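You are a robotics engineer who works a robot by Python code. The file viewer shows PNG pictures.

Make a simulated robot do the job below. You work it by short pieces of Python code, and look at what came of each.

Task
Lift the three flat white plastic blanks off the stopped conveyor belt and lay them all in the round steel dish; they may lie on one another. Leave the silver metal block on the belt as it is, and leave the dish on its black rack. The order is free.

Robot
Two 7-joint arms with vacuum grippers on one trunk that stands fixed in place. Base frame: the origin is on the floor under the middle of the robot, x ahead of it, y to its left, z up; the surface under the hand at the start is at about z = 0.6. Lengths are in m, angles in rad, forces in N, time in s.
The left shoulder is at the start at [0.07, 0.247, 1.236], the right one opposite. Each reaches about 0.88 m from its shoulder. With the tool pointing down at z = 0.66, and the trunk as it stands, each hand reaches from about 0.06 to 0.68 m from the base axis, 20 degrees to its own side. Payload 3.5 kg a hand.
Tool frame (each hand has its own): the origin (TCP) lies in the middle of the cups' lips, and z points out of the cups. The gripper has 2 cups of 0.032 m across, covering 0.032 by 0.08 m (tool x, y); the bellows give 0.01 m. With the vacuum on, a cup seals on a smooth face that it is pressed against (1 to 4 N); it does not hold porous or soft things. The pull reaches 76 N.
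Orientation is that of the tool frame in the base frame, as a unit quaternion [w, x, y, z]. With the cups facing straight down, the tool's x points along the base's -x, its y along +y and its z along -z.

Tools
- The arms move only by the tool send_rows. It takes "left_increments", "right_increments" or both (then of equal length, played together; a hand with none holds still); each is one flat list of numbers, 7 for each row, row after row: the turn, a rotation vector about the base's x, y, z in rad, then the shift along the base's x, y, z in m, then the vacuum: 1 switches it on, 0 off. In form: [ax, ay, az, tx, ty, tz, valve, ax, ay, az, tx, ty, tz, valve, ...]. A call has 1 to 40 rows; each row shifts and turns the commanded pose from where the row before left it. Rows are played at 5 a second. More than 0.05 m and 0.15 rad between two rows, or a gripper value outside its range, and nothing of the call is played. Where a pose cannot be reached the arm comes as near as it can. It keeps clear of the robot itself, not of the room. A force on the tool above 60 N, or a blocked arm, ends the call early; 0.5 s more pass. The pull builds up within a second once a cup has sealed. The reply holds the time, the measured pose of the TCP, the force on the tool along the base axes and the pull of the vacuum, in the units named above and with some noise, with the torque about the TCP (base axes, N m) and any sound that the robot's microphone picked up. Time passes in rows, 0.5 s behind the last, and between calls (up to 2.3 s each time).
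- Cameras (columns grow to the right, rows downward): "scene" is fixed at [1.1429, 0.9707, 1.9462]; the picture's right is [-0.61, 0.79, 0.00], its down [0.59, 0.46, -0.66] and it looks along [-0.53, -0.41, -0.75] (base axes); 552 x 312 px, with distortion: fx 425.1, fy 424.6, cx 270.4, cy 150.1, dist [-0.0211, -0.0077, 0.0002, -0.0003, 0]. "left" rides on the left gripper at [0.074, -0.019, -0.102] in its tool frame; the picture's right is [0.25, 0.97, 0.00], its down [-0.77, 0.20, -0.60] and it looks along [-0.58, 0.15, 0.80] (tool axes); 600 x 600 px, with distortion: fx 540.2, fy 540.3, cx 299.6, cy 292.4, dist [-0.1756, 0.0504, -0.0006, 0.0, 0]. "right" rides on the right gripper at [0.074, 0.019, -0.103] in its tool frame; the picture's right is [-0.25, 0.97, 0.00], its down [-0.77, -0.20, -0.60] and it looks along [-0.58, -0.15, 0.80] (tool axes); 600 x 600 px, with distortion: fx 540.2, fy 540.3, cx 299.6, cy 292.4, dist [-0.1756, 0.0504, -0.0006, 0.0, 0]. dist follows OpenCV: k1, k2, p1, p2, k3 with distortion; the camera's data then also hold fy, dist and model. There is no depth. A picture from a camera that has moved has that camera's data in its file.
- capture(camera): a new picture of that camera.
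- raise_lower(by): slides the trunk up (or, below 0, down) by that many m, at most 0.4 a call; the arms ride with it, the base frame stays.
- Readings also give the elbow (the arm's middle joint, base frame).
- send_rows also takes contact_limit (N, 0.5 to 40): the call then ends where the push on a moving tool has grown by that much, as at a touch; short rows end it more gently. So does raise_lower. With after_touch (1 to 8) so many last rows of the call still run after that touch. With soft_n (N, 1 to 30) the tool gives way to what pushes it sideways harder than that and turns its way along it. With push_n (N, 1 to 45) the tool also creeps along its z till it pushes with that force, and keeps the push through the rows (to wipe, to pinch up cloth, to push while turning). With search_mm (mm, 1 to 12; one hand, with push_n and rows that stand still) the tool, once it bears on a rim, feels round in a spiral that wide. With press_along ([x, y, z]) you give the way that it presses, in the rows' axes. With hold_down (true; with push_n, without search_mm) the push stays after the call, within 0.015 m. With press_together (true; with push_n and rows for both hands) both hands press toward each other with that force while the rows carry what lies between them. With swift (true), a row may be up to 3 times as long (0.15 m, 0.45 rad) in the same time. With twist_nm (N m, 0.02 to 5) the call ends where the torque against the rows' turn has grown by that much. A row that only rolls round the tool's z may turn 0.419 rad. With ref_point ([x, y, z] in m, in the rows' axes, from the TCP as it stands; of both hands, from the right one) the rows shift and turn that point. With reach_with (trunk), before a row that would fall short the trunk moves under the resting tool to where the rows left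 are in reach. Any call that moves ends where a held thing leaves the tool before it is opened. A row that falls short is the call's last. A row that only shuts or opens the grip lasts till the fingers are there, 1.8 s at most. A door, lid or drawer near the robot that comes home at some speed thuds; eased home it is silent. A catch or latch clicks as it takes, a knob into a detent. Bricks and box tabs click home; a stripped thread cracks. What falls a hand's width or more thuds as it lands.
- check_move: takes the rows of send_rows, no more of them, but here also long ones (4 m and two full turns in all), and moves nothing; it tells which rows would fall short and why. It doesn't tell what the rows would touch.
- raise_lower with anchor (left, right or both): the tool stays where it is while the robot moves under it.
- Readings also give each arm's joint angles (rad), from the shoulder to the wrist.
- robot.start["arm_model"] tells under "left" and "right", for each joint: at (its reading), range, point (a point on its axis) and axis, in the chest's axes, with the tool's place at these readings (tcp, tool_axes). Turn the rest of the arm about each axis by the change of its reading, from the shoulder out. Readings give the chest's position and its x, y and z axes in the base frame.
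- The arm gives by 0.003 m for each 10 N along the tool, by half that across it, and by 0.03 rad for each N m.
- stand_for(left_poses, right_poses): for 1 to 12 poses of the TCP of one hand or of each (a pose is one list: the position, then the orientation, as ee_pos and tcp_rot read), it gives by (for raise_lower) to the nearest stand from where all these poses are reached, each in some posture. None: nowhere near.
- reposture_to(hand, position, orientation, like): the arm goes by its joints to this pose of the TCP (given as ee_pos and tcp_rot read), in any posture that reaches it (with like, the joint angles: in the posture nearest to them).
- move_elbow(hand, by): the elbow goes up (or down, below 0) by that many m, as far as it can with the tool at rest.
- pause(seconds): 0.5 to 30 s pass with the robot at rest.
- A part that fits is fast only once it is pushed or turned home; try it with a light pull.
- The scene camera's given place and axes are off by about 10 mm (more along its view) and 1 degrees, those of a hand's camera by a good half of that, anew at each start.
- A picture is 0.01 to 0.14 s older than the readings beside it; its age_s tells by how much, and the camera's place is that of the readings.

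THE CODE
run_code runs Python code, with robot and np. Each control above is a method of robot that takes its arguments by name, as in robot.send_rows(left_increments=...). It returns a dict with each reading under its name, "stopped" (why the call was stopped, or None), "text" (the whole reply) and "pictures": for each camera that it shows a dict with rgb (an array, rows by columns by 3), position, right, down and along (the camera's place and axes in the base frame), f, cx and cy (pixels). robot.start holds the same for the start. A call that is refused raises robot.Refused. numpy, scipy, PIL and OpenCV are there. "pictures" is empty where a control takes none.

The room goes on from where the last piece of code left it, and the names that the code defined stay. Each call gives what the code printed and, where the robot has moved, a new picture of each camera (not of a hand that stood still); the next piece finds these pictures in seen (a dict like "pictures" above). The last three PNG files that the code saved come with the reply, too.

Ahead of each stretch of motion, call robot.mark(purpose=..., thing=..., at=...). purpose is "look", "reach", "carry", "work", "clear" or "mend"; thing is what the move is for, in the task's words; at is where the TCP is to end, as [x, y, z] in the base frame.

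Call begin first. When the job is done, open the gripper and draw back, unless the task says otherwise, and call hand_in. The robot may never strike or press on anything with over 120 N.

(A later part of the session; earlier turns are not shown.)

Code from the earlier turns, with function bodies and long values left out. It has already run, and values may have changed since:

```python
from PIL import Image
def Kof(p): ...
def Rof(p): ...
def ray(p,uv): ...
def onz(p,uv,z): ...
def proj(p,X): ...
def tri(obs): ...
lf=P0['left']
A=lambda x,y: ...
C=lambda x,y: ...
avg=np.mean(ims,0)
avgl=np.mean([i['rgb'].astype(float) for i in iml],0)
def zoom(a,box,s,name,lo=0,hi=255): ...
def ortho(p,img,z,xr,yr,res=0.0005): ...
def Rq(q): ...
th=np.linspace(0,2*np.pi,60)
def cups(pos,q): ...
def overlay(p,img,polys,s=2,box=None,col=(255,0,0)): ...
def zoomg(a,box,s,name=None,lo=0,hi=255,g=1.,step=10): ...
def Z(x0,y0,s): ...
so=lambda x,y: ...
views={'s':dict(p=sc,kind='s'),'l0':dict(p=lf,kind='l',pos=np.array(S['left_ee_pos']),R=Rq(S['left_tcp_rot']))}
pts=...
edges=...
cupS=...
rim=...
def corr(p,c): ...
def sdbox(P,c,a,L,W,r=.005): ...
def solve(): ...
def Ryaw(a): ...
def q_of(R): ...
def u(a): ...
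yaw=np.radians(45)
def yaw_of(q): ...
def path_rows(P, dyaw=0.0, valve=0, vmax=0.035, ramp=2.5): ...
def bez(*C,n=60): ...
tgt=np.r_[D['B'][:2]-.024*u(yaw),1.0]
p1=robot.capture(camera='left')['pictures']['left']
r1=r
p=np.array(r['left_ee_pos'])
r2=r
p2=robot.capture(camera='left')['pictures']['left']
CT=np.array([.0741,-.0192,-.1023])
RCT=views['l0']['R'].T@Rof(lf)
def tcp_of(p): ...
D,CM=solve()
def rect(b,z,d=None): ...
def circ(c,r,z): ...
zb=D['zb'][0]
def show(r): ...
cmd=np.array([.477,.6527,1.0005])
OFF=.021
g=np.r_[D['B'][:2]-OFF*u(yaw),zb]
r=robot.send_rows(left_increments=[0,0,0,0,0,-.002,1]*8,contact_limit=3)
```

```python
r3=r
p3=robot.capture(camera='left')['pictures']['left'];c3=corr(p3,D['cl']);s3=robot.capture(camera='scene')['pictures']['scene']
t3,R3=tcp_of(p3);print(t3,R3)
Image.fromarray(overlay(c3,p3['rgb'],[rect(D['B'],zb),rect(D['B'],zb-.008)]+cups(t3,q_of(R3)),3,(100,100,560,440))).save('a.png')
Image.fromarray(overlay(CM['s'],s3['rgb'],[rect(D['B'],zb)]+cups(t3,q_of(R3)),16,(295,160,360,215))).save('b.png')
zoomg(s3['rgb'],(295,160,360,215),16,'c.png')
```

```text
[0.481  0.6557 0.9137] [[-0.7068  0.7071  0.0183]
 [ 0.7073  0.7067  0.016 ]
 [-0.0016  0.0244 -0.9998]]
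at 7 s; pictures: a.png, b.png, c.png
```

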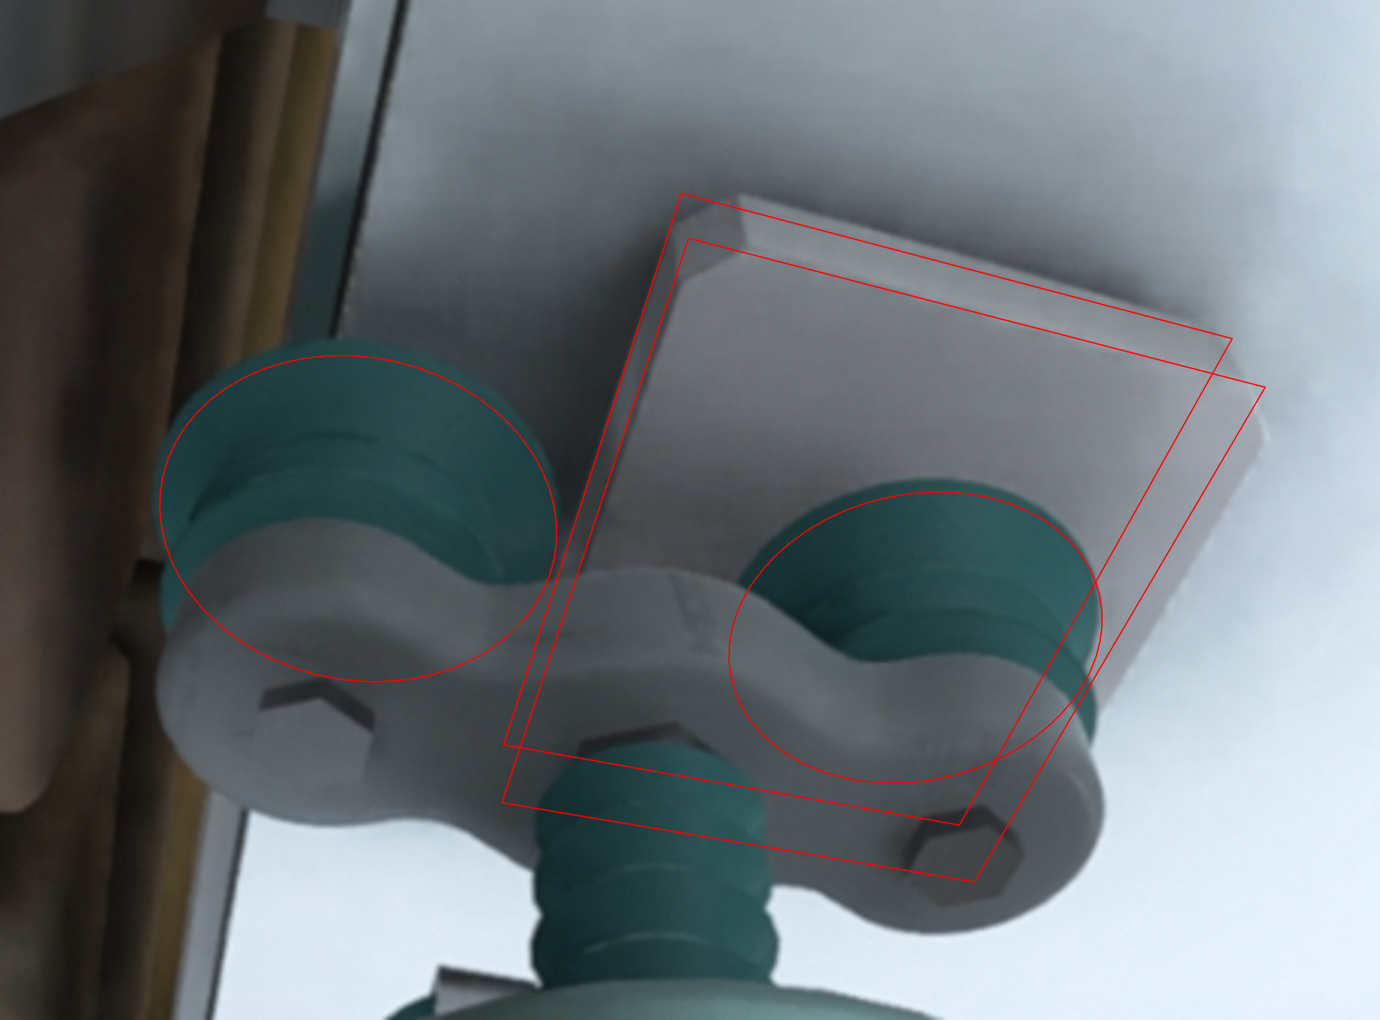

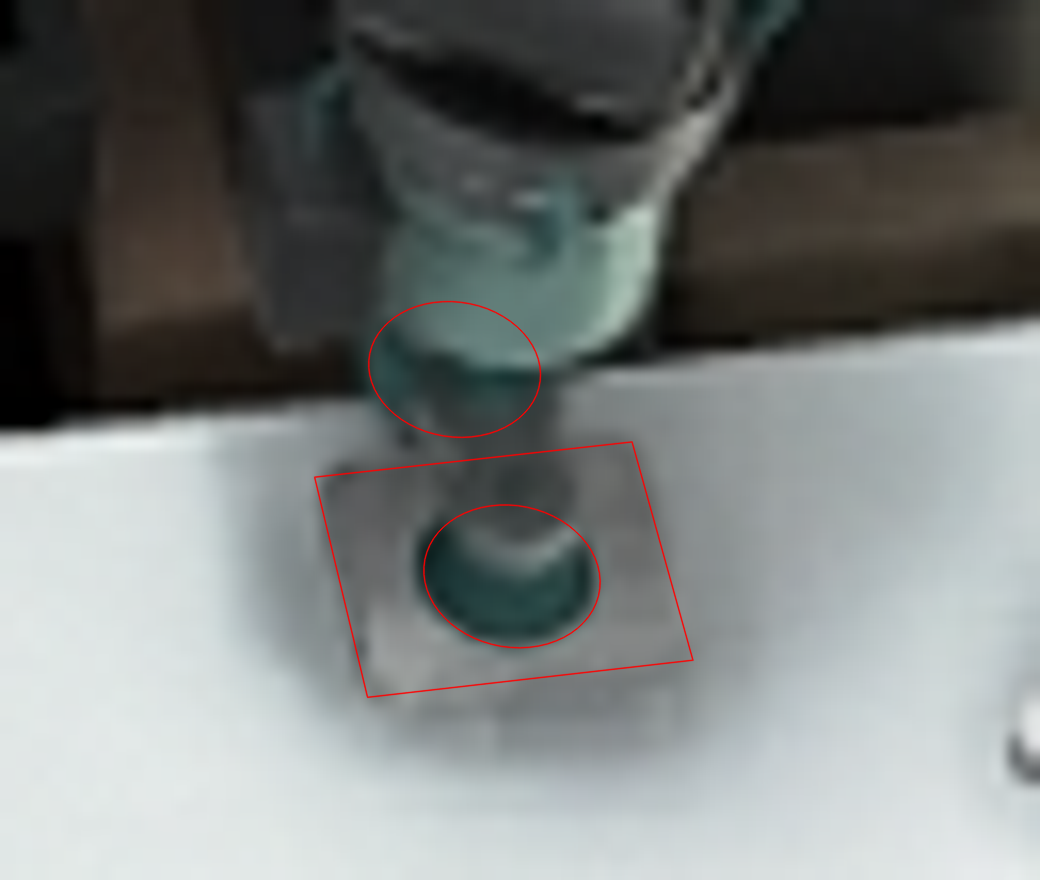

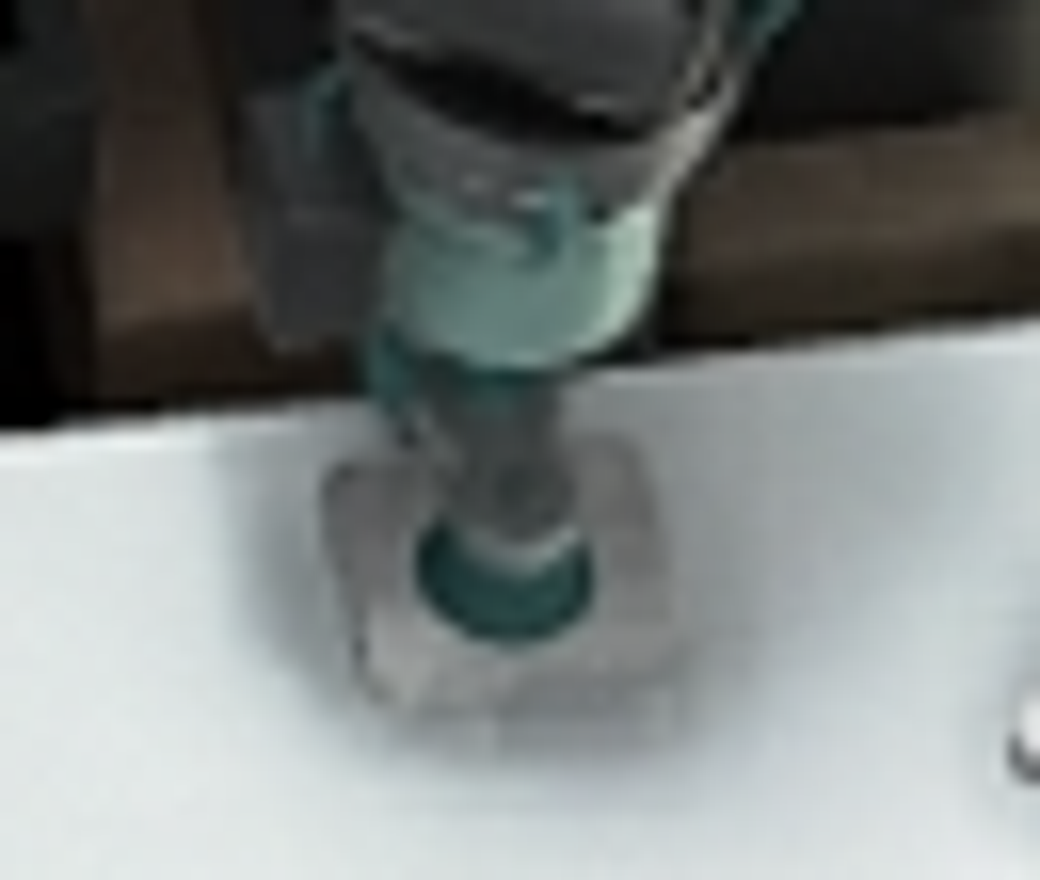

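```python
dish=D['pdish'].copy();zd=D['zd'][0]
pl=np.r_[dish-.008*u(yaw),zd+.010]
robot.mark(purpose='carry',thing='white plastic blank',at=[float(v) for v in pl])
r=robot.send_rows(left_increments=[0,0,0,0,0,.004,1]*3,contact_limit=10);show(r)
if r['stopped'] is None and r['left_pull']>20 and abs(r['left_force'][2])<3:
    p=(np.array(r['left_ee_pos'])+tcp_of(robot.capture(camera='left')['pictures']['left'])[0])/2
    h=np.r_[pl[:2],1.012]
    P=bez(p,p+[0,0,.11],np.r_[(p[:2]+h[:2])/2,1.03],h+[0,0,.02],h)
    r=robot.send_rows(left_increments=path_rows(P,0,1,vmax=.035));show(r)
    p4=robot.capture(camera='left')['pictures']['left'];c4=corr(p4,D['cl']);print(tcp_of(p4)[0],h)
    Image.fromarray(overlay(c4,p4['rgb'],[circ(dish,D['rim'][1],D['rim'][0]),circ(dish,.056,zd),circ(dish,.002,zd)])).save('a.png')
```

```text
stopped: None
clock: 8.0
left_ee_pos: [0.48, 0.654, 0.9253]
left_tcp_rot: [0.001, 0.381, 0.925, 0.001]
left_force: [0.2, -0.6, -0.8]
left_ft_torque: [0.57, -0.57, 0.02]
left_pull: 37.7
left_joint angles: [2.094, 0.435, -0.983, 1.243, -0.901, -0.691, -0.99]
left_elbow: [0.3505, 0.4219, 1.2783]
left joints allow a turn about the tool's z of: [2.269, -5.411]
chest position: [-0.001, -0.0006, 1.1361]
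stopped: None
clock: 11.0
left_ee_pos: [0.5666, 0.3832, 1.0107]
left_tcp_rot: [-0.001, 0.381, 0.924, 0.0]
left_force: [-0.6, 0.3, 0.0]
left_ft_torque: [0.56, -0.55, 0.0]
left_pull: 37.9
left_joint angles: [2.309, -0.122, -0.75, 1.56, -0.869, -0.742, -0.607]
left_elbow: [0.3487, 0.2239, 1.3581]
left joints allow a turn about the tool's z of: [2.618, -4.712]
chest position: [-0.0013, -0.0006, 1.1361]
[0.5679 0.3847 1.011 ] [0.5675 0.3826 1.012 ]
at 11 s; pictures: scene, left, a.png
```

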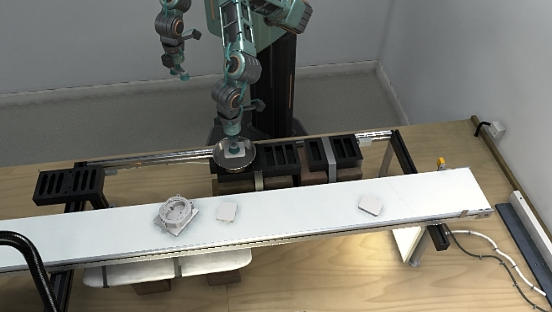

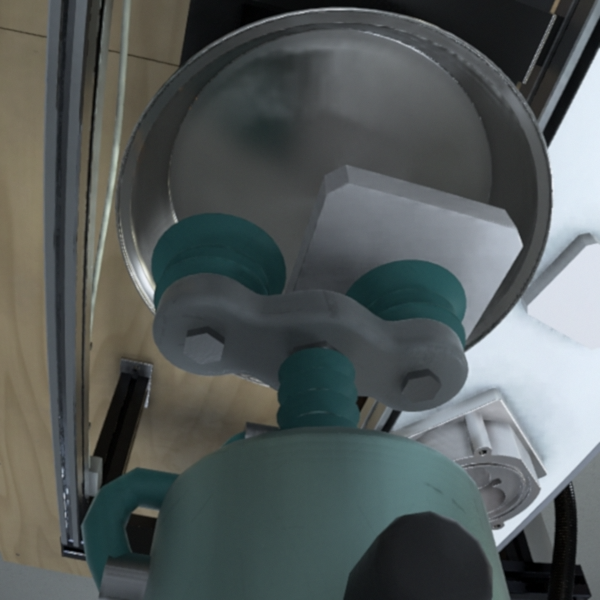

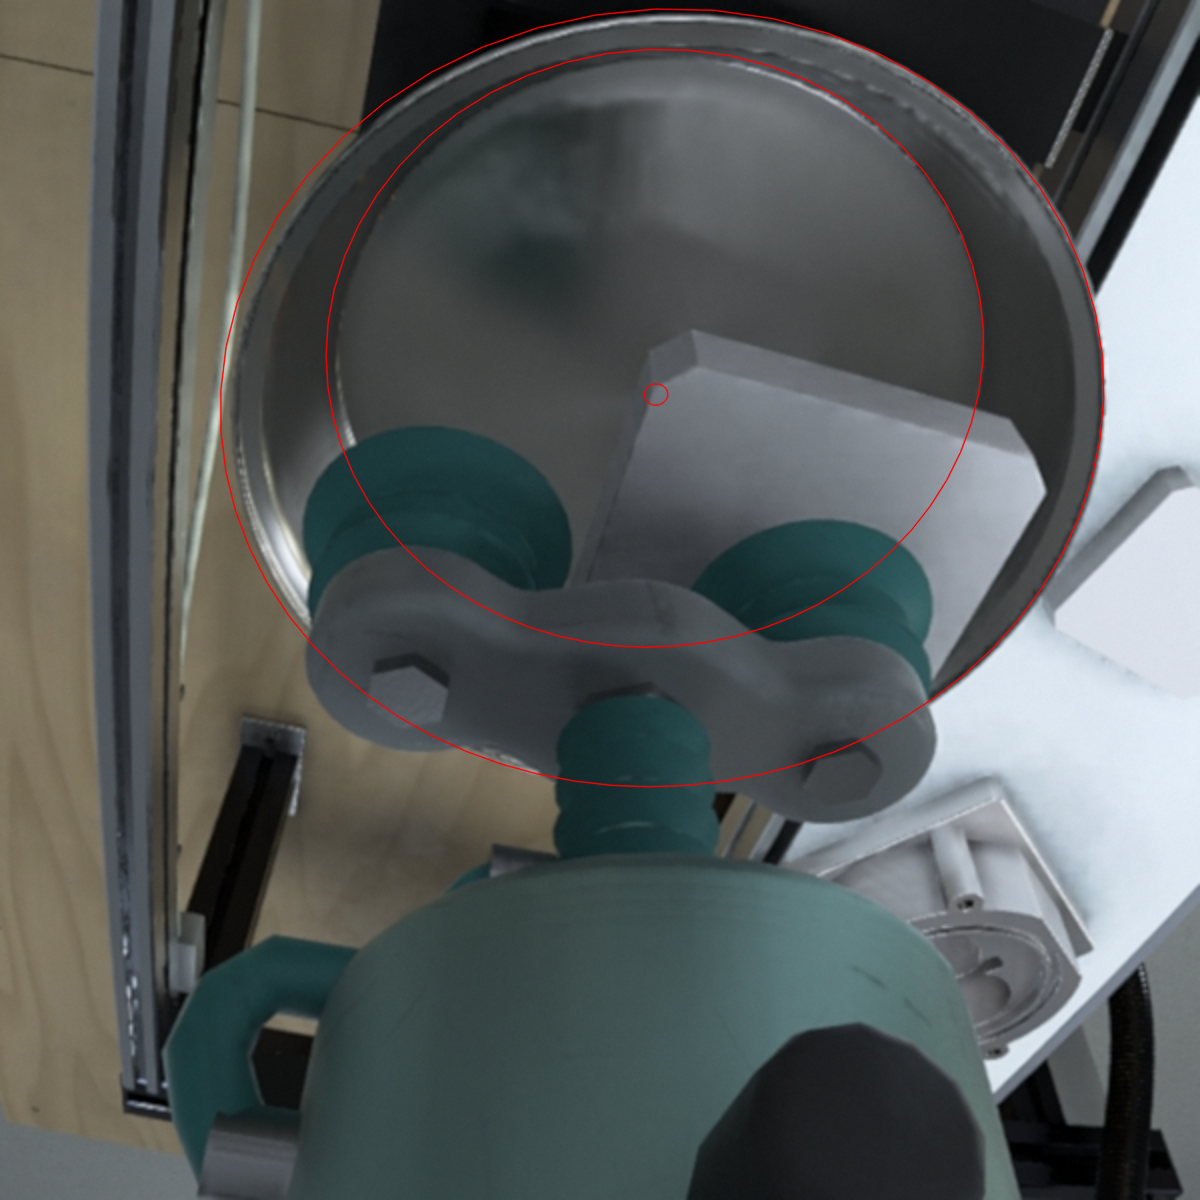

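```python
def here(r):
    return (np.array(r['left_ee_pos'])+tcp_of(robot.capture(camera='left')['pictures']['left'])[0])/2
dish=dish+.0005*u(yaw)
pl=np.r_[dish-.008*u(yaw),.962]
robot.mark(purpose='carry',thing='white plastic blank',at=[float(v) for v in pl])
p=here(r)
r=robot.send_rows(left_increments=path_rows([p,pl+[0,0,.008]],0,1,vmax=.018));show(r)
if r['stopped'] is None and np.linalg.norm(r['left_force'])<2.5:
    r=robot.send_rows(left_increments=[0,0,0,0,0,-.0015,1]*14,contact_limit=2.5);show(r)
```

```text
stopped: None
clock: 12.3
left_ee_pos: [0.5672, 0.3833, 0.9699]
left_tcp_rot: [-0.001, 0.381, 0.924, 0.0]
left_force: [-0.1, -0.3, -0.9]
left_ft_torque: [0.56, -0.54, 0.01]
left_pull: 38.4
left_joint angles: [2.241, -0.127, -0.74, 1.583, -0.833, -0.658, -0.632]
left_elbow: [0.3652, 0.224, 1.3395]
left joints allow a turn about the tool's z of: [2.618, -4.538]
chest position: [-0.0011, -0.0005, 1.1361]
stopped: stopped in row 6 (left hand): the force on the tool changed by as much as was asked; the commanded pose now lies on the row's line, as far along as the tool got
clock: 13.9
left_ee_pos: [0.5675, 0.381, 0.965]
left_tcp_rot: [-0.001, 0.381, 0.924, 0.0]
left_force: [0.1, -0.4, 0.4]
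left_ft_torque: [0.56, -0.57, 0.02]
left_pull: 37.9
left_joint angles: [2.231, -0.129, -0.735, 1.583, -0.827, -0.648, -0.632]
left_elbow: [0.3648, 0.2204, 1.338]
left joints allow a turn about the tool's z of: [2.618, -4.538]
chest position: [-0.0012, -0.0006, 1.1361]
stopped in row 6 (left hand): the force on the tool changed by as much as was asked; the commanded pose now lies on the row's line, as far along as the tool got
at 14 s; pictures: scene, left
```

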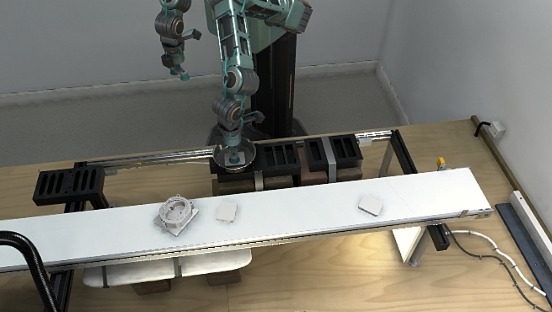

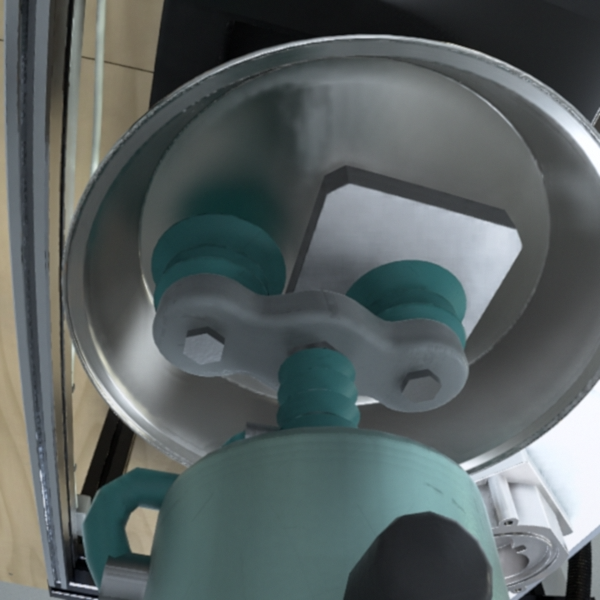

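```python
z_place1=here(r)[2];print(z_place1)
p=here(r)
robot.mark(purpose='clear',thing='white plastic blank',at=[float(v) for v in p])
r=robot.send_rows(left_increments=[0,0,0,0,0,0,0]*2);show(r)
if r['left_pull']<2:
    g=np.r_[D['C'][:2]-OFF*u(yaw),.913]
    robot.mark(purpose='reach',thing='white plastic blank',at=[float(v) for v in g])
    e=g+[0,0,.007]
    P=bez(p,p+[0,0,.05],p+[0,0,.10],e+[0,0,.13],e+[0,0,.05],e)
    r=robot.send_rows(left_increments=path_rows(P,0,0,vmax=.04,ramp=3.5));show(r)
    p5=robot.capture(camera='left')['pictures']['left'];c5=corr(p5,D['cl']);t5,R5=tcp_of(p5);print(t5,e)
    Image.fromarray(overlay(c5,p5['rgb'],[rect(D['C'],zb)]+cups(np.r_[t5[:2],.912],q_of(R5)))).save('a.png')
```

```text
0.9648884548935
stopped: None
clock: 14.6
left_ee_pos: [0.5673, 0.3812, 0.9653]
left_tcp_rot: [-0.001, 0.381, 0.924, 0.0]
left_force: [-0.1, -0.4, 1.3]
left_mean force: [0.19, -0.23, -0.06]
left_ft_torque: [-0.04, -0.01, 0.03]
left_pull: 0.0
left_joint angles: [2.232, -0.133, -0.737, 1.588, -0.827, -0.644, -0.634]
left_elbow: [0.3624, 0.2201, 1.3377]
left joints allow a turn about the tool's z of: [2.618, -4.538]
chest position: [-0.001, -0.0001, 1.1361]
stopped: None
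clock: 18.4
left_ee_pos: [0.4301, 0.774, 0.9188]
left_tcp_rot: [-0.001, 0.381, 0.924, 0.0]
left_force: [-0.2, 0.0, 0.4]
left_ft_torque: [0.0, 0.0, 0.02]
left_pull: 0.0
left_joint angles: [2.072, 0.824, -0.85, 0.806, -0.838, -0.963, -1.096]
left_elbow: [0.2798, 0.5267, 1.2274]
left joints allow a turn about the tool's z of: [2.443, -5.934]
chest position: [-0.0011, -0.0004, 1.1361]
[0.4312 0.774  0.9199] [0.4303 0.774  0.92  ]
at 18 s; pictures: scene, left, a.png
```

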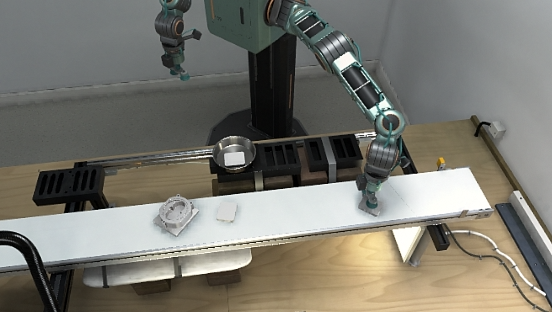

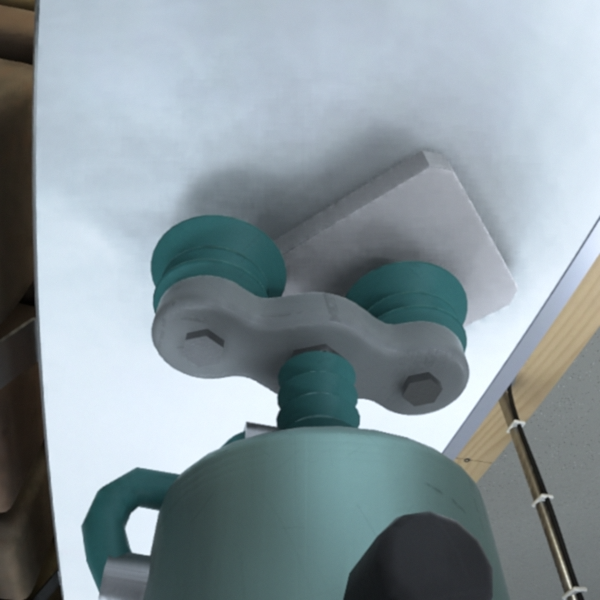

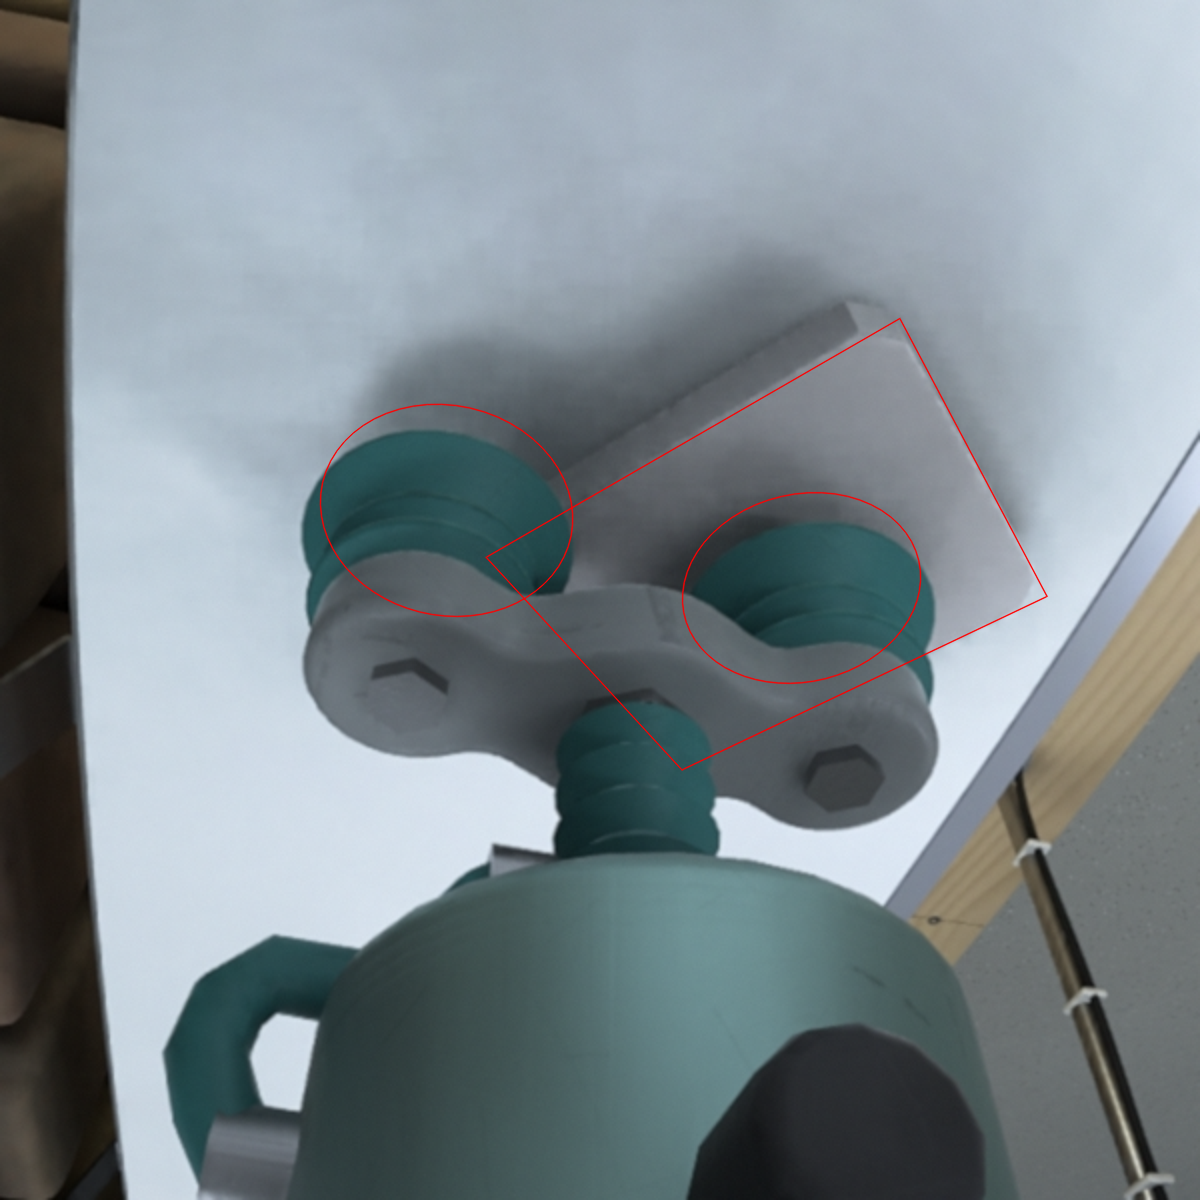

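```python
r=robot.send_rows(left_increments=[0,0,0,0,0,-.002,1]*7,contact_limit=3);show(r)
if 25<r['left_pull']<50:
    pl=np.r_[dish-.009*u(yaw),z_place1+.008]
    robot.mark(purpose='carry',thing='white plastic blank',at=[float(v) for v in pl])
    p=here(r)-np.r_[.001*u(yaw),0]
    h=np.r_[pl[:2],1.005]
    P=bez(p,p+[0,0,.05],p+[0,0,.11],h+[0,0,.035],h+[0,0,.025],h)
    dd=np.linalg.norm(P[:,:2]-h[:2],axis=1);print('lowest near rim',P[(dd<.13)&(dd>.004),2].min())
    r=robot.send_rows(left_increments=path_rows(P,0,1,vmax=.038,ramp=3.5));show(r)
    p6=robot.capture(camera='left')['pictures']['left'];c6=corr(p6,D['cl']);t6=tcp_of(p6)[0];print(t6,h)
    bb=np.r_[t6[:2]+OFF*u(yaw),D['C'][2]]
    Image.fromarray(overlay(c6,p6['rgb'],[circ(dish,D['rim'][1],D['rim'][0]),circ(dish,.056,zd),rect(bb,t6[2]-.002),rect(bb,zd+.009)])).save('a.png')
```

```text
stopped: stopped in row 7 (left hand): the force on the tool changed by as much as was asked; the commanded pose now lies on the row's line, as far along as the tool got
clock: 20.4
left_ee_pos: [0.432, 0.7757, 0.9107]
left_tcp_rot: [0.005, 0.382, 0.924, 0.014]
left_force: [0.2, 0.7, 0.4]
left_ft_torque: [0.38, -0.45, 0.01]
left_pull: 37.6
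left_joint angles: [2.056, 0.81, -0.873, 0.836, -0.836, -0.89, -1.105]
left_elbow: [0.2793, 0.52, 1.2229]
left joints allow a turn about the tool's z of: [2.443, -5.934]
chest position: [-0.0013, -0.0006, 1.1361]
stopped in row 7 (left hand): the force on the tool changed by as much as was asked; the commanded pose now lies on the row's line, as far along as the tool got
lowest near rim 1.0174886796475255
stopped: None
clock: 24.0
left_ee_pos: [0.566, 0.3828, 1.0044]
left_tcp_rot: [-0.001, 0.382, 0.924, 0.002]
left_force: [0.1, -0.2, -0.8]
left_ft_torque: [0.41, -0.46, 0.01]
left_pull: 37.8
left_joint angles: [2.316, -0.122, -0.723, 1.587, -0.819, -0.726, -0.639]
left_elbow: [0.3497, 0.2214, 1.3596]
left joints allow a turn about the tool's z of: [2.618, -4.538]
chest position: [-0.0012, -0.0004, 1.1361]
[0.5651 0.383  1.004 ] [0.5671 0.3823 1.005 ]
at 24 s; pictures: scene, left, a.png
```

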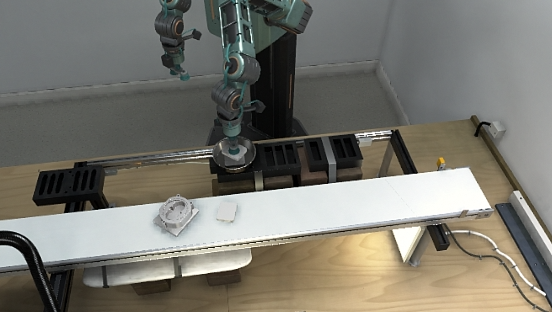

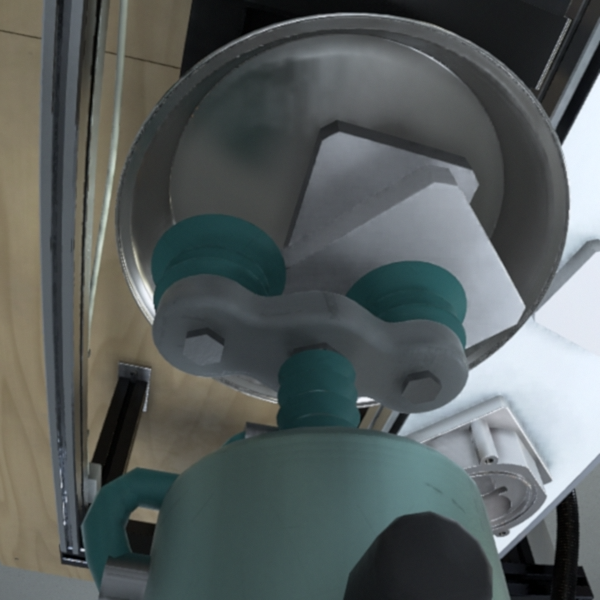

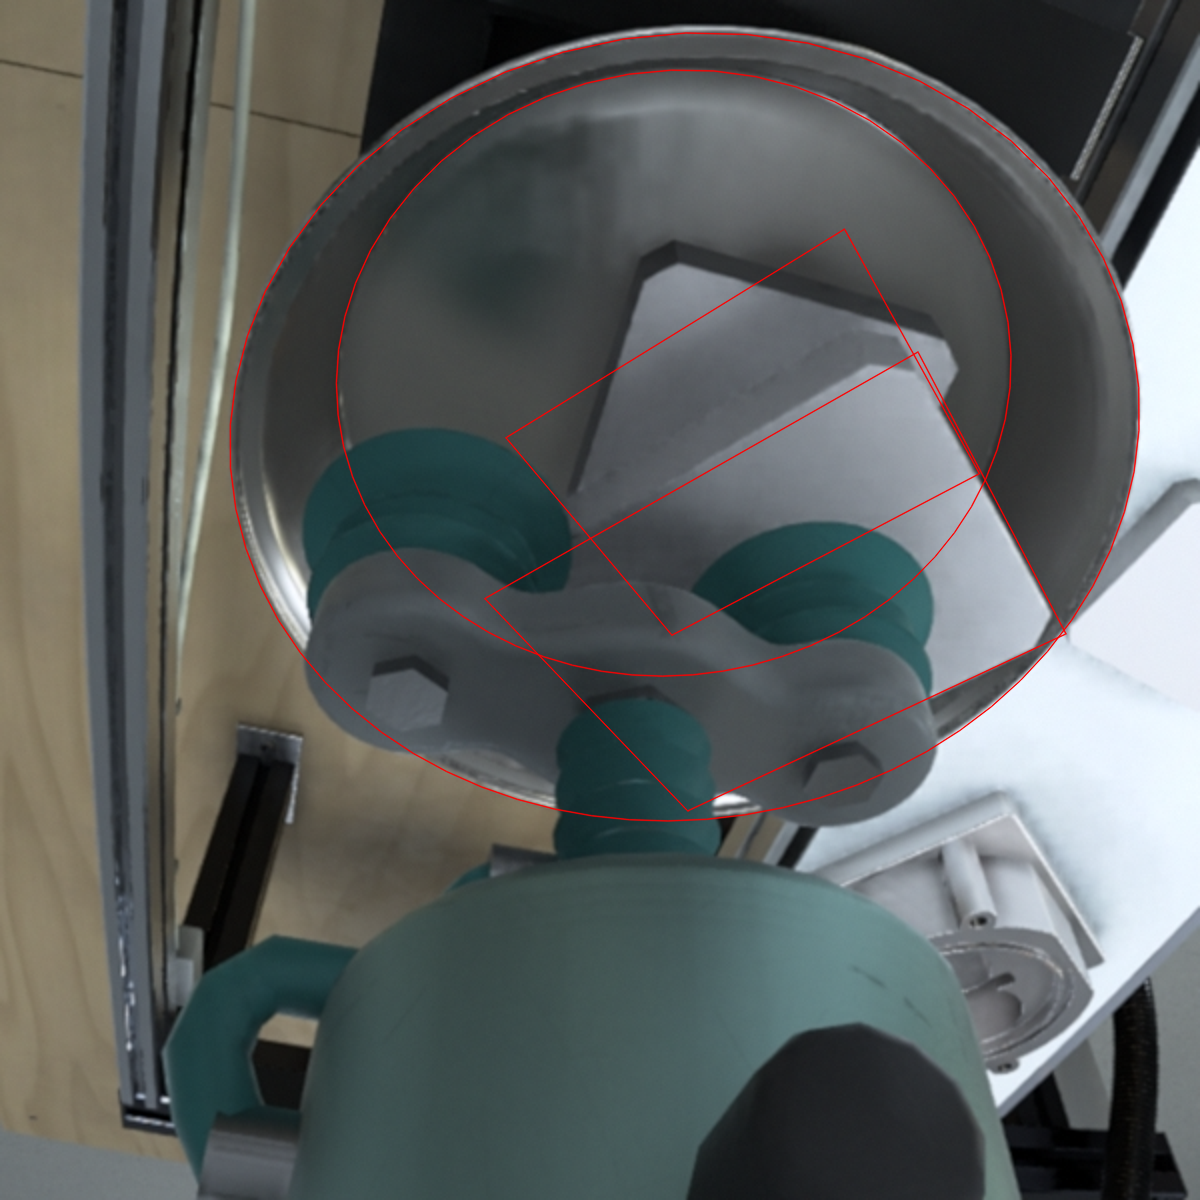

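```python
print(D['pm1'],D['pm2'])
p=here(r)
r=robot.send_rows(left_increments=path_rows([p,pl+[0,0,.005]],0,1,vmax=.015));show(r)
ok=False
if r['stopped'] is None and np.linalg.norm(r['left_force'])<2.5:
    r=robot.send_rows(left_increments=[0,0,0,0,0,-.0015,1]*10,contact_limit=2.5);show(r)
    p=here(r);z_place2=p[2];ok=r['stopped'] is not None and abs(p[2]-pl[2])<.004
print(ok,p)
if ok:
    robot.mark(purpose='clear',thing='white plastic blank',at=[float(v) for v in p])
    r=robot.send_rows(left_increments=[0,0,0,0,0,0,0]*2);print(r['left_pull'])
    if r['left_pull']<2:
        g=np.r_[D['A'][:2]-OFF*u(yaw),.912]
        robot.mark(purpose='reach',thing='white plastic blank',at=[float(v) for v in g])
        e=g+[0,0,.007]
        P=bez(p,p+[0,0,.04],p+[0,0,.06],e+[0,0,.125],e+[0,0,.09],e)
        dd=np.linalg.norm(P[:,:2]-.024*u(yaw)-dish,axis=1);d2=np.linalg.norm(P[:,:2]+.024*u(yaw)-dish,axis=1)
        m=P[(dd<.092)&(d2>.035),2].min();print('lowest near rim',m)
        assert m>.997
        r=robot.send_rows(left_increments=path_rows(P,0,0,vmax=.032,ramp=3));show(r)
        p7=robot.capture(camera='left')['pictures']['left'];c7=corr(p7,D['cl']);t7,R7=tcp_of(p7);print(t7,e)
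        Image.fromarray(overlay(c7,p7['rgb'],[rect(D['A'],zb)]+cups(np.r_[t7[:2],.911],q_of(R7)))).save('a.png')
```

```text
[0.7659 0.339 ] [0.762  0.3865]
stopped: None
clock: 24.8
left_ee_pos: [0.5683, 0.3815, 0.977]
left_tcp_rot: [0.001, 0.382, 0.924, 0.003]
left_force: [-0.2, 0.0, -0.3]
left_ft_torque: [0.42, -0.44, 0.01]
left_pull: 37.8
left_joint angles: [2.267, -0.12, -0.714, 1.588, -0.796, -0.677, -0.648]
left_elbow: [0.3579, 0.2217, 1.3414]
left joints allow a turn about the tool's z of: [2.618, -4.538]
chest position: [-0.0012, -0.0006, 1.1361]
stopped: stopped in row 4 (left hand): the force on the tool changed by as much as was asked; the commanded pose now lies on the row's line, as far along as the tool got
clock: 26.1
left_ee_pos: [0.568, 0.381, 0.9737]
left_tcp_rot: [-0.001, 0.382, 0.924, 0.002]
left_force: [-0.6, 0.6, -0.2]
left_ft_torque: [0.37, -0.49, -0.02]
left_pull: 37.4
left_joint angles: [2.262, -0.12, -0.712, 1.592, -0.794, -0.67, -0.649]
left_elbow: [0.357, 0.2229, 1.3439]
left joints allow a turn about the tool's z of: [2.618, -4.538]
chest position: [-0.0012, -0.0006, 1.1361]
stopped in row 4 (left hand): the force on the tool changed by as much as was asked; the commanded pose now lies on the row's line, as far along as the tool got
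True [0.5678 0.3814 0.9735]
0.0
lowest near rim 1.0087443959545028
stopped: None
clock: 29.9
left_ee_pos: [0.6959, 0.4577, 0.9182]
left_tcp_rot: [0.001, 0.383, 0.924, -0.001]
left_force: [-0.4, -0.4, 0.0]
left_ft_torque: [0.01, -0.03, 0.0]
left_pull: 0.0
left_joint angles: [1.854, 0.302, -0.368, 0.644, -0.67, -1.121, -0.555]
left_elbow: [0.4024, 0.3604, 1.2043]
left joints allow a turn about the tool's z of: [2.793, -4.887]
chest position: [-0.0011, -0.0005, 1.1361]
[0.6971 0.4583 0.9193] [0.6951 0.4571 0.919 ]
at 30 s; pictures: scene, left, a.png
```

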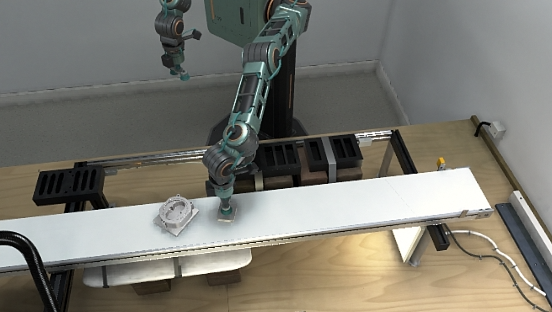

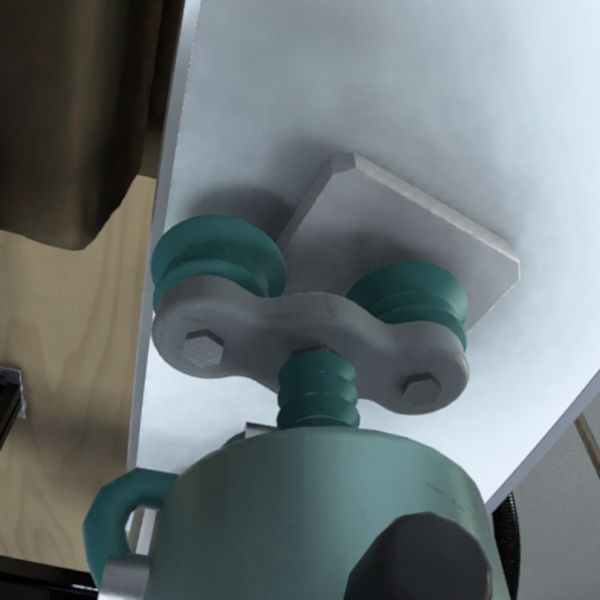

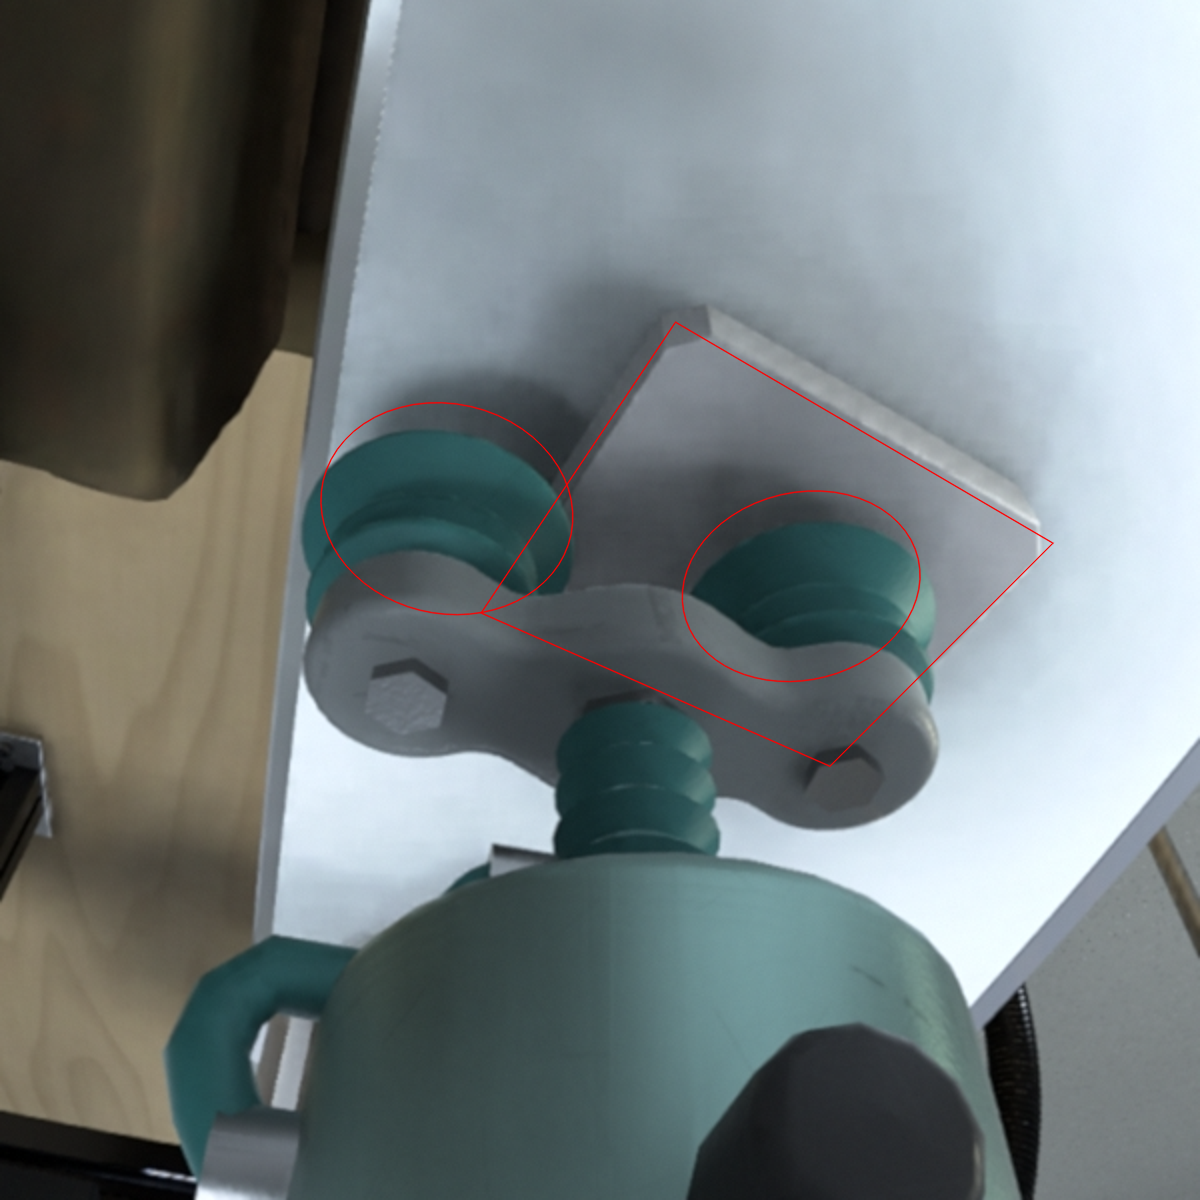

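```python
r=robot.send_rows(left_increments=[0,0,0,0,0,-.002,1]*8,contact_limit=3);show(r)
if 25<r['left_pull']<50:
    pl=np.r_[dish-.009*u(yaw),z_place2+.008]
    robot.mark(purpose='carry',thing='white plastic blank',at=[float(v) for v in pl])
    p=here(r)-np.r_[.001*u(yaw),0]
    h=np.r_[pl[:2],1.005]
    P=bez(p,p+[0,0,.09],p+[0,0,.135],h+[0,0,.025],h+[0,0,.015],h)
    dd=np.linalg.norm(P[:,:2]-.024*u(yaw)-dish,axis=1);d2=np.linalg.norm(P[:,:2]-h[:2],axis=1)
    m=P[(dd<.092)&(d2>.004),2].min();print('lowest near rim',m);assert m>1.003
    r=robot.send_rows(left_increments=path_rows(P,0,1,vmax=.032,ramp=3));show(r)
    p8=robot.capture(camera='left')['pictures']['left'];c8=corr(p8,D['cl']);t8=tcp_of(p8)[0];print(t8,h)
    bb=np.r_[t8[:2]+.02*u(yaw),D['A'][2]]
    Image.fromarray(overlay(c8,p8['rgb'],[circ(dish,D['rim'][1],D['rim'][0]),circ(dish,.056,zd),rect(bb,t8[2]-.002),rect(bb,zd+.018)])).save('a.png')
```

```text
stopped: stopped in row 7 (left hand): the force on the tool changed by as much as was asked; the commanded pose now lies on the row's line, as far along as the tool got
clock: 31.9
left_ee_pos: [0.6965, 0.4581, 0.9113]
left_tcp_rot: [0.007, 0.383, 0.923, 0.013]
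left_force: [-0.4, -0.3, 0.4]
left_ft_torque: [0.44, -0.48, -0.02]
left_pull: 37.9
left_joint angles: [1.861, 0.271, -0.426, 0.696, -0.677, -1.037, -0.552]
left_elbow: [0.4021, 0.3562, 1.2076]
left joints allow a turn about the tool's z of: [2.793, -4.887]
chest position: [-0.0013, -0.0006, 1.1361]
stopped in row 7 (left hand): the force on the tool changed by as much as was asked; the commanded pose now lies on the row's line, as far along as the tool got
lowest near rim 1.0075509001056655
stopped: None
clock: 34.4
left_ee_pos: [0.5656, 0.3805, 1.0033]
left_tcp_rot: [-0.001, 0.384, 0.923, 0.002]
left_force: [0.4, 0.0, -0.8]
left_ft_torque: [0.44, -0.46, -0.01]
left_pull: 37.9
left_joint angles: [2.316, -0.12, -0.714, 1.587, -0.808, -0.731, -0.644]
left_elbow: [0.3466, 0.2237, 1.3616]
left joints allow a turn about the tool's z of: [2.618, -4.538]
chest position: [-0.0012, -0.0007, 1.1361]
[0.5648 0.3808 1.0031] [0.5671 0.3823 1.005 ]
at 34 s; pictures: scene, left, a.png
```

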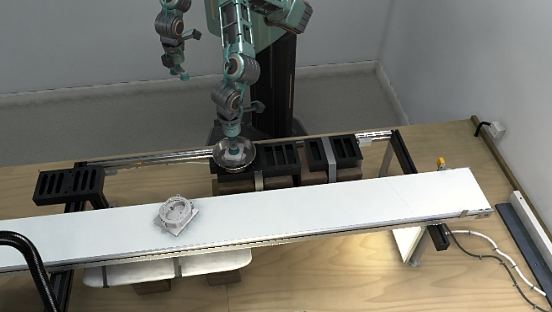

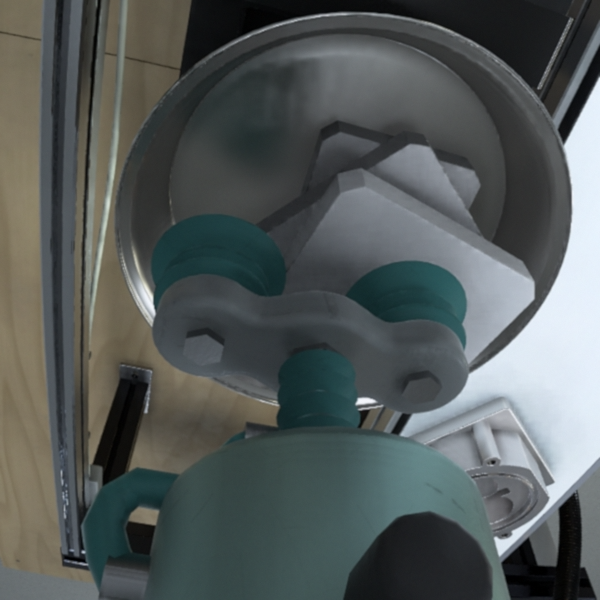

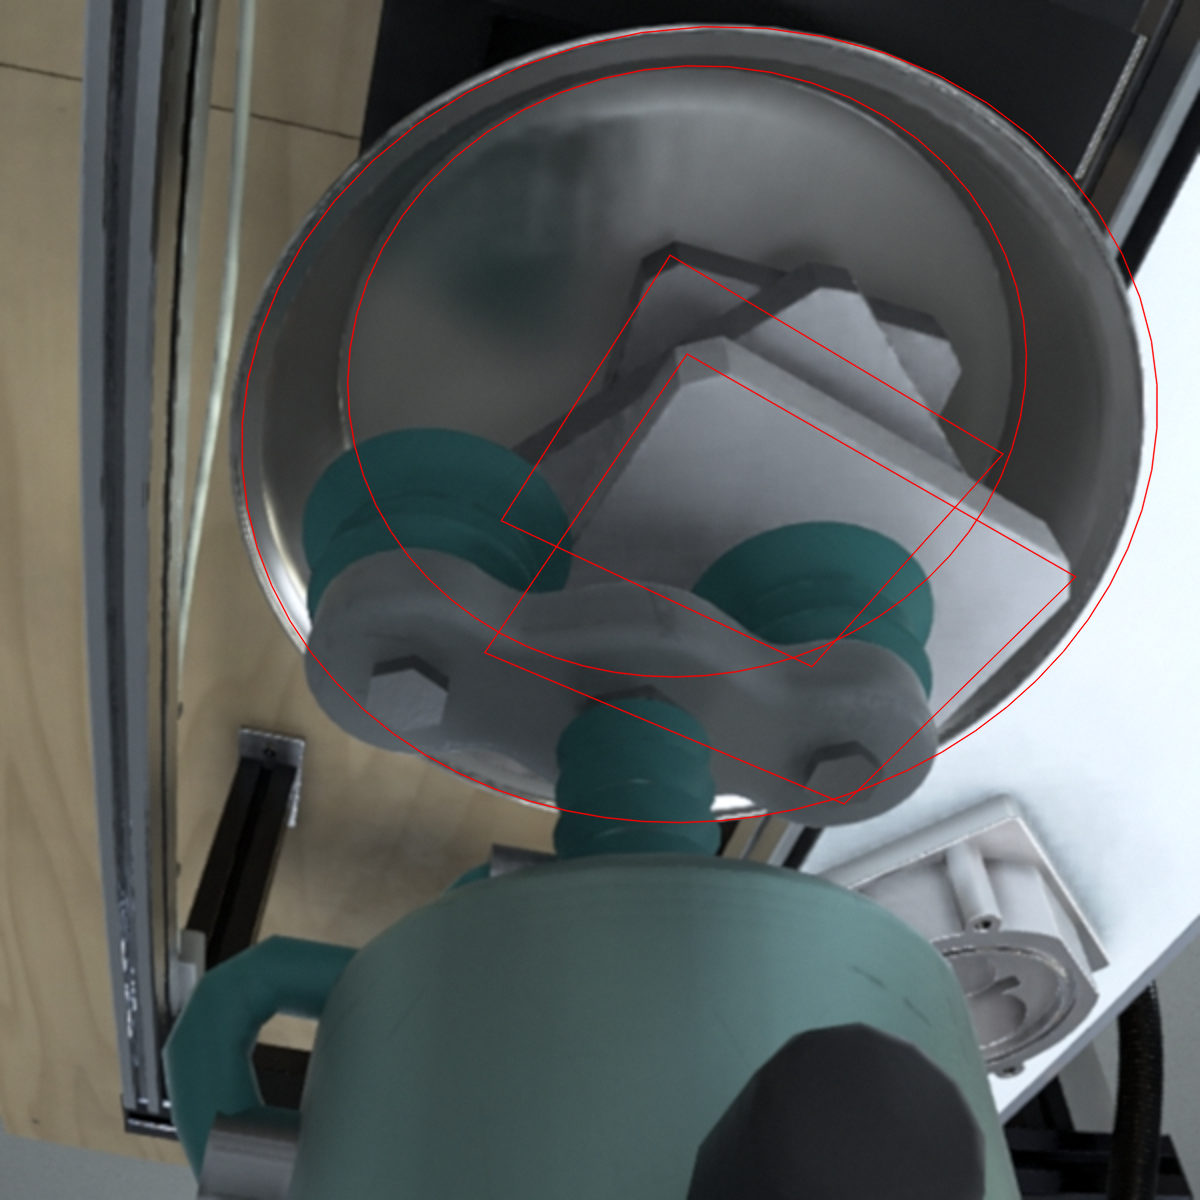

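```python
p=here(r)
r=robot.send_rows(left_increments=path_rows([p,np.r_[p[:2],pl[2]+.005]],0,1,vmax=.012));show(r)
ok=False
if r['stopped'] is None and np.linalg.norm(r['left_force'])<2.5:
    r=robot.send_rows(left_increments=[0,0,0,0,0,-.0015,1]*10,contact_limit=2.5);show(r)
    p=here(r);ok=r['stopped'] is not None and abs(p[2]-pl[2])<.004
print(ok,p)
if ok:
    e=p+[0,0,.13]
    robot.mark(purpose='clear',thing='white plastic blank',at=[float(v) for v in e])
    r=robot.send_rows(left_increments=[0,0,0,0,0,0,0]*2+path_rows([p,e],0,0,vmax=.032,ramp=3));show(r)
    p9=robot.capture(camera='left')['pictures']['left'];s9=robot.capture(camera='scene')['pictures']['scene']
    zoomg(p9['rgb'],(130,0,530,300),3,'a.png')
    Image.fromarray(np.hstack([zoomg(avg,(145,125,275,245),6),zoomg(s9['rgb'],(145,125,275,245),6)])).save('b.png')
```

```text
stopped: None
clock: 35.0
left_ee_pos: [0.5656, 0.3822, 0.9868]
left_tcp_rot: [-0.003, 0.383, 0.924, 0.001]
left_force: [0.3, 0.1, -0.7]
left_ft_torque: [0.42, -0.5, -0.03]
left_pull: 37.7
left_joint angles: [2.29, -0.12, -0.71, 1.595, -0.796, -0.698, -0.653]
left_elbow: [0.3533, 0.2235, 1.3511]
left joints allow a turn about the tool's z of: [2.618, -4.538]
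chest position: [-0.0009, -0.0006, 1.1361]
stopped: stopped in row 4 (left hand): the force on the tool changed by as much as was asked; the commanded pose now lies on the row's line, as far along as the tool got
clock: 36.3
left_ee_pos: [0.5655, 0.382, 0.9836]
left_tcp_rot: [-0.001, 0.384, 0.923, 0.001]
left_force: [0.4, -0.3, 0.1]
left_ft_torque: [0.42, -0.51, -0.03]
left_pull: 37.6
left_joint angles: [2.283, -0.119, -0.71, 1.593, -0.792, -0.693, -0.656]
left_elbow: [0.3564, 0.2254, 1.3506]
left joints allow a turn about the tool's z of: [2.618, -4.538]
chest position: [-0.0013, -0.0006, 1.1361]
stopped in row 4 (left hand): the force on the tool changed by as much as was asked; the commanded pose now lies on the row's line, as far along as the tool got
True [0.5662 0.3823 0.9833]
stopped: None
clock: 38.9
left_ee_pos: [0.5643, 0.3798, 1.1124]
left_tcp_rot: [-0.001, 0.384, 0.923, 0.001]
left_force: [0.8, 0.4, 0.5]
left_ft_torque: [-0.01, -0.02, 0.0]
left_pull: 0.1
left_joint angles: [2.498, -0.068, -0.677, 1.464, -0.871, -1.0, -0.546]
left_elbow: [0.3043, 0.2417, 1.409]
left joints allow a turn about the tool's z of: [2.793, -4.712]
chest position: [-0.0013, -0.0005, 1.1361]
at 39 s; pictures: scene, left, a.png, b.png
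```

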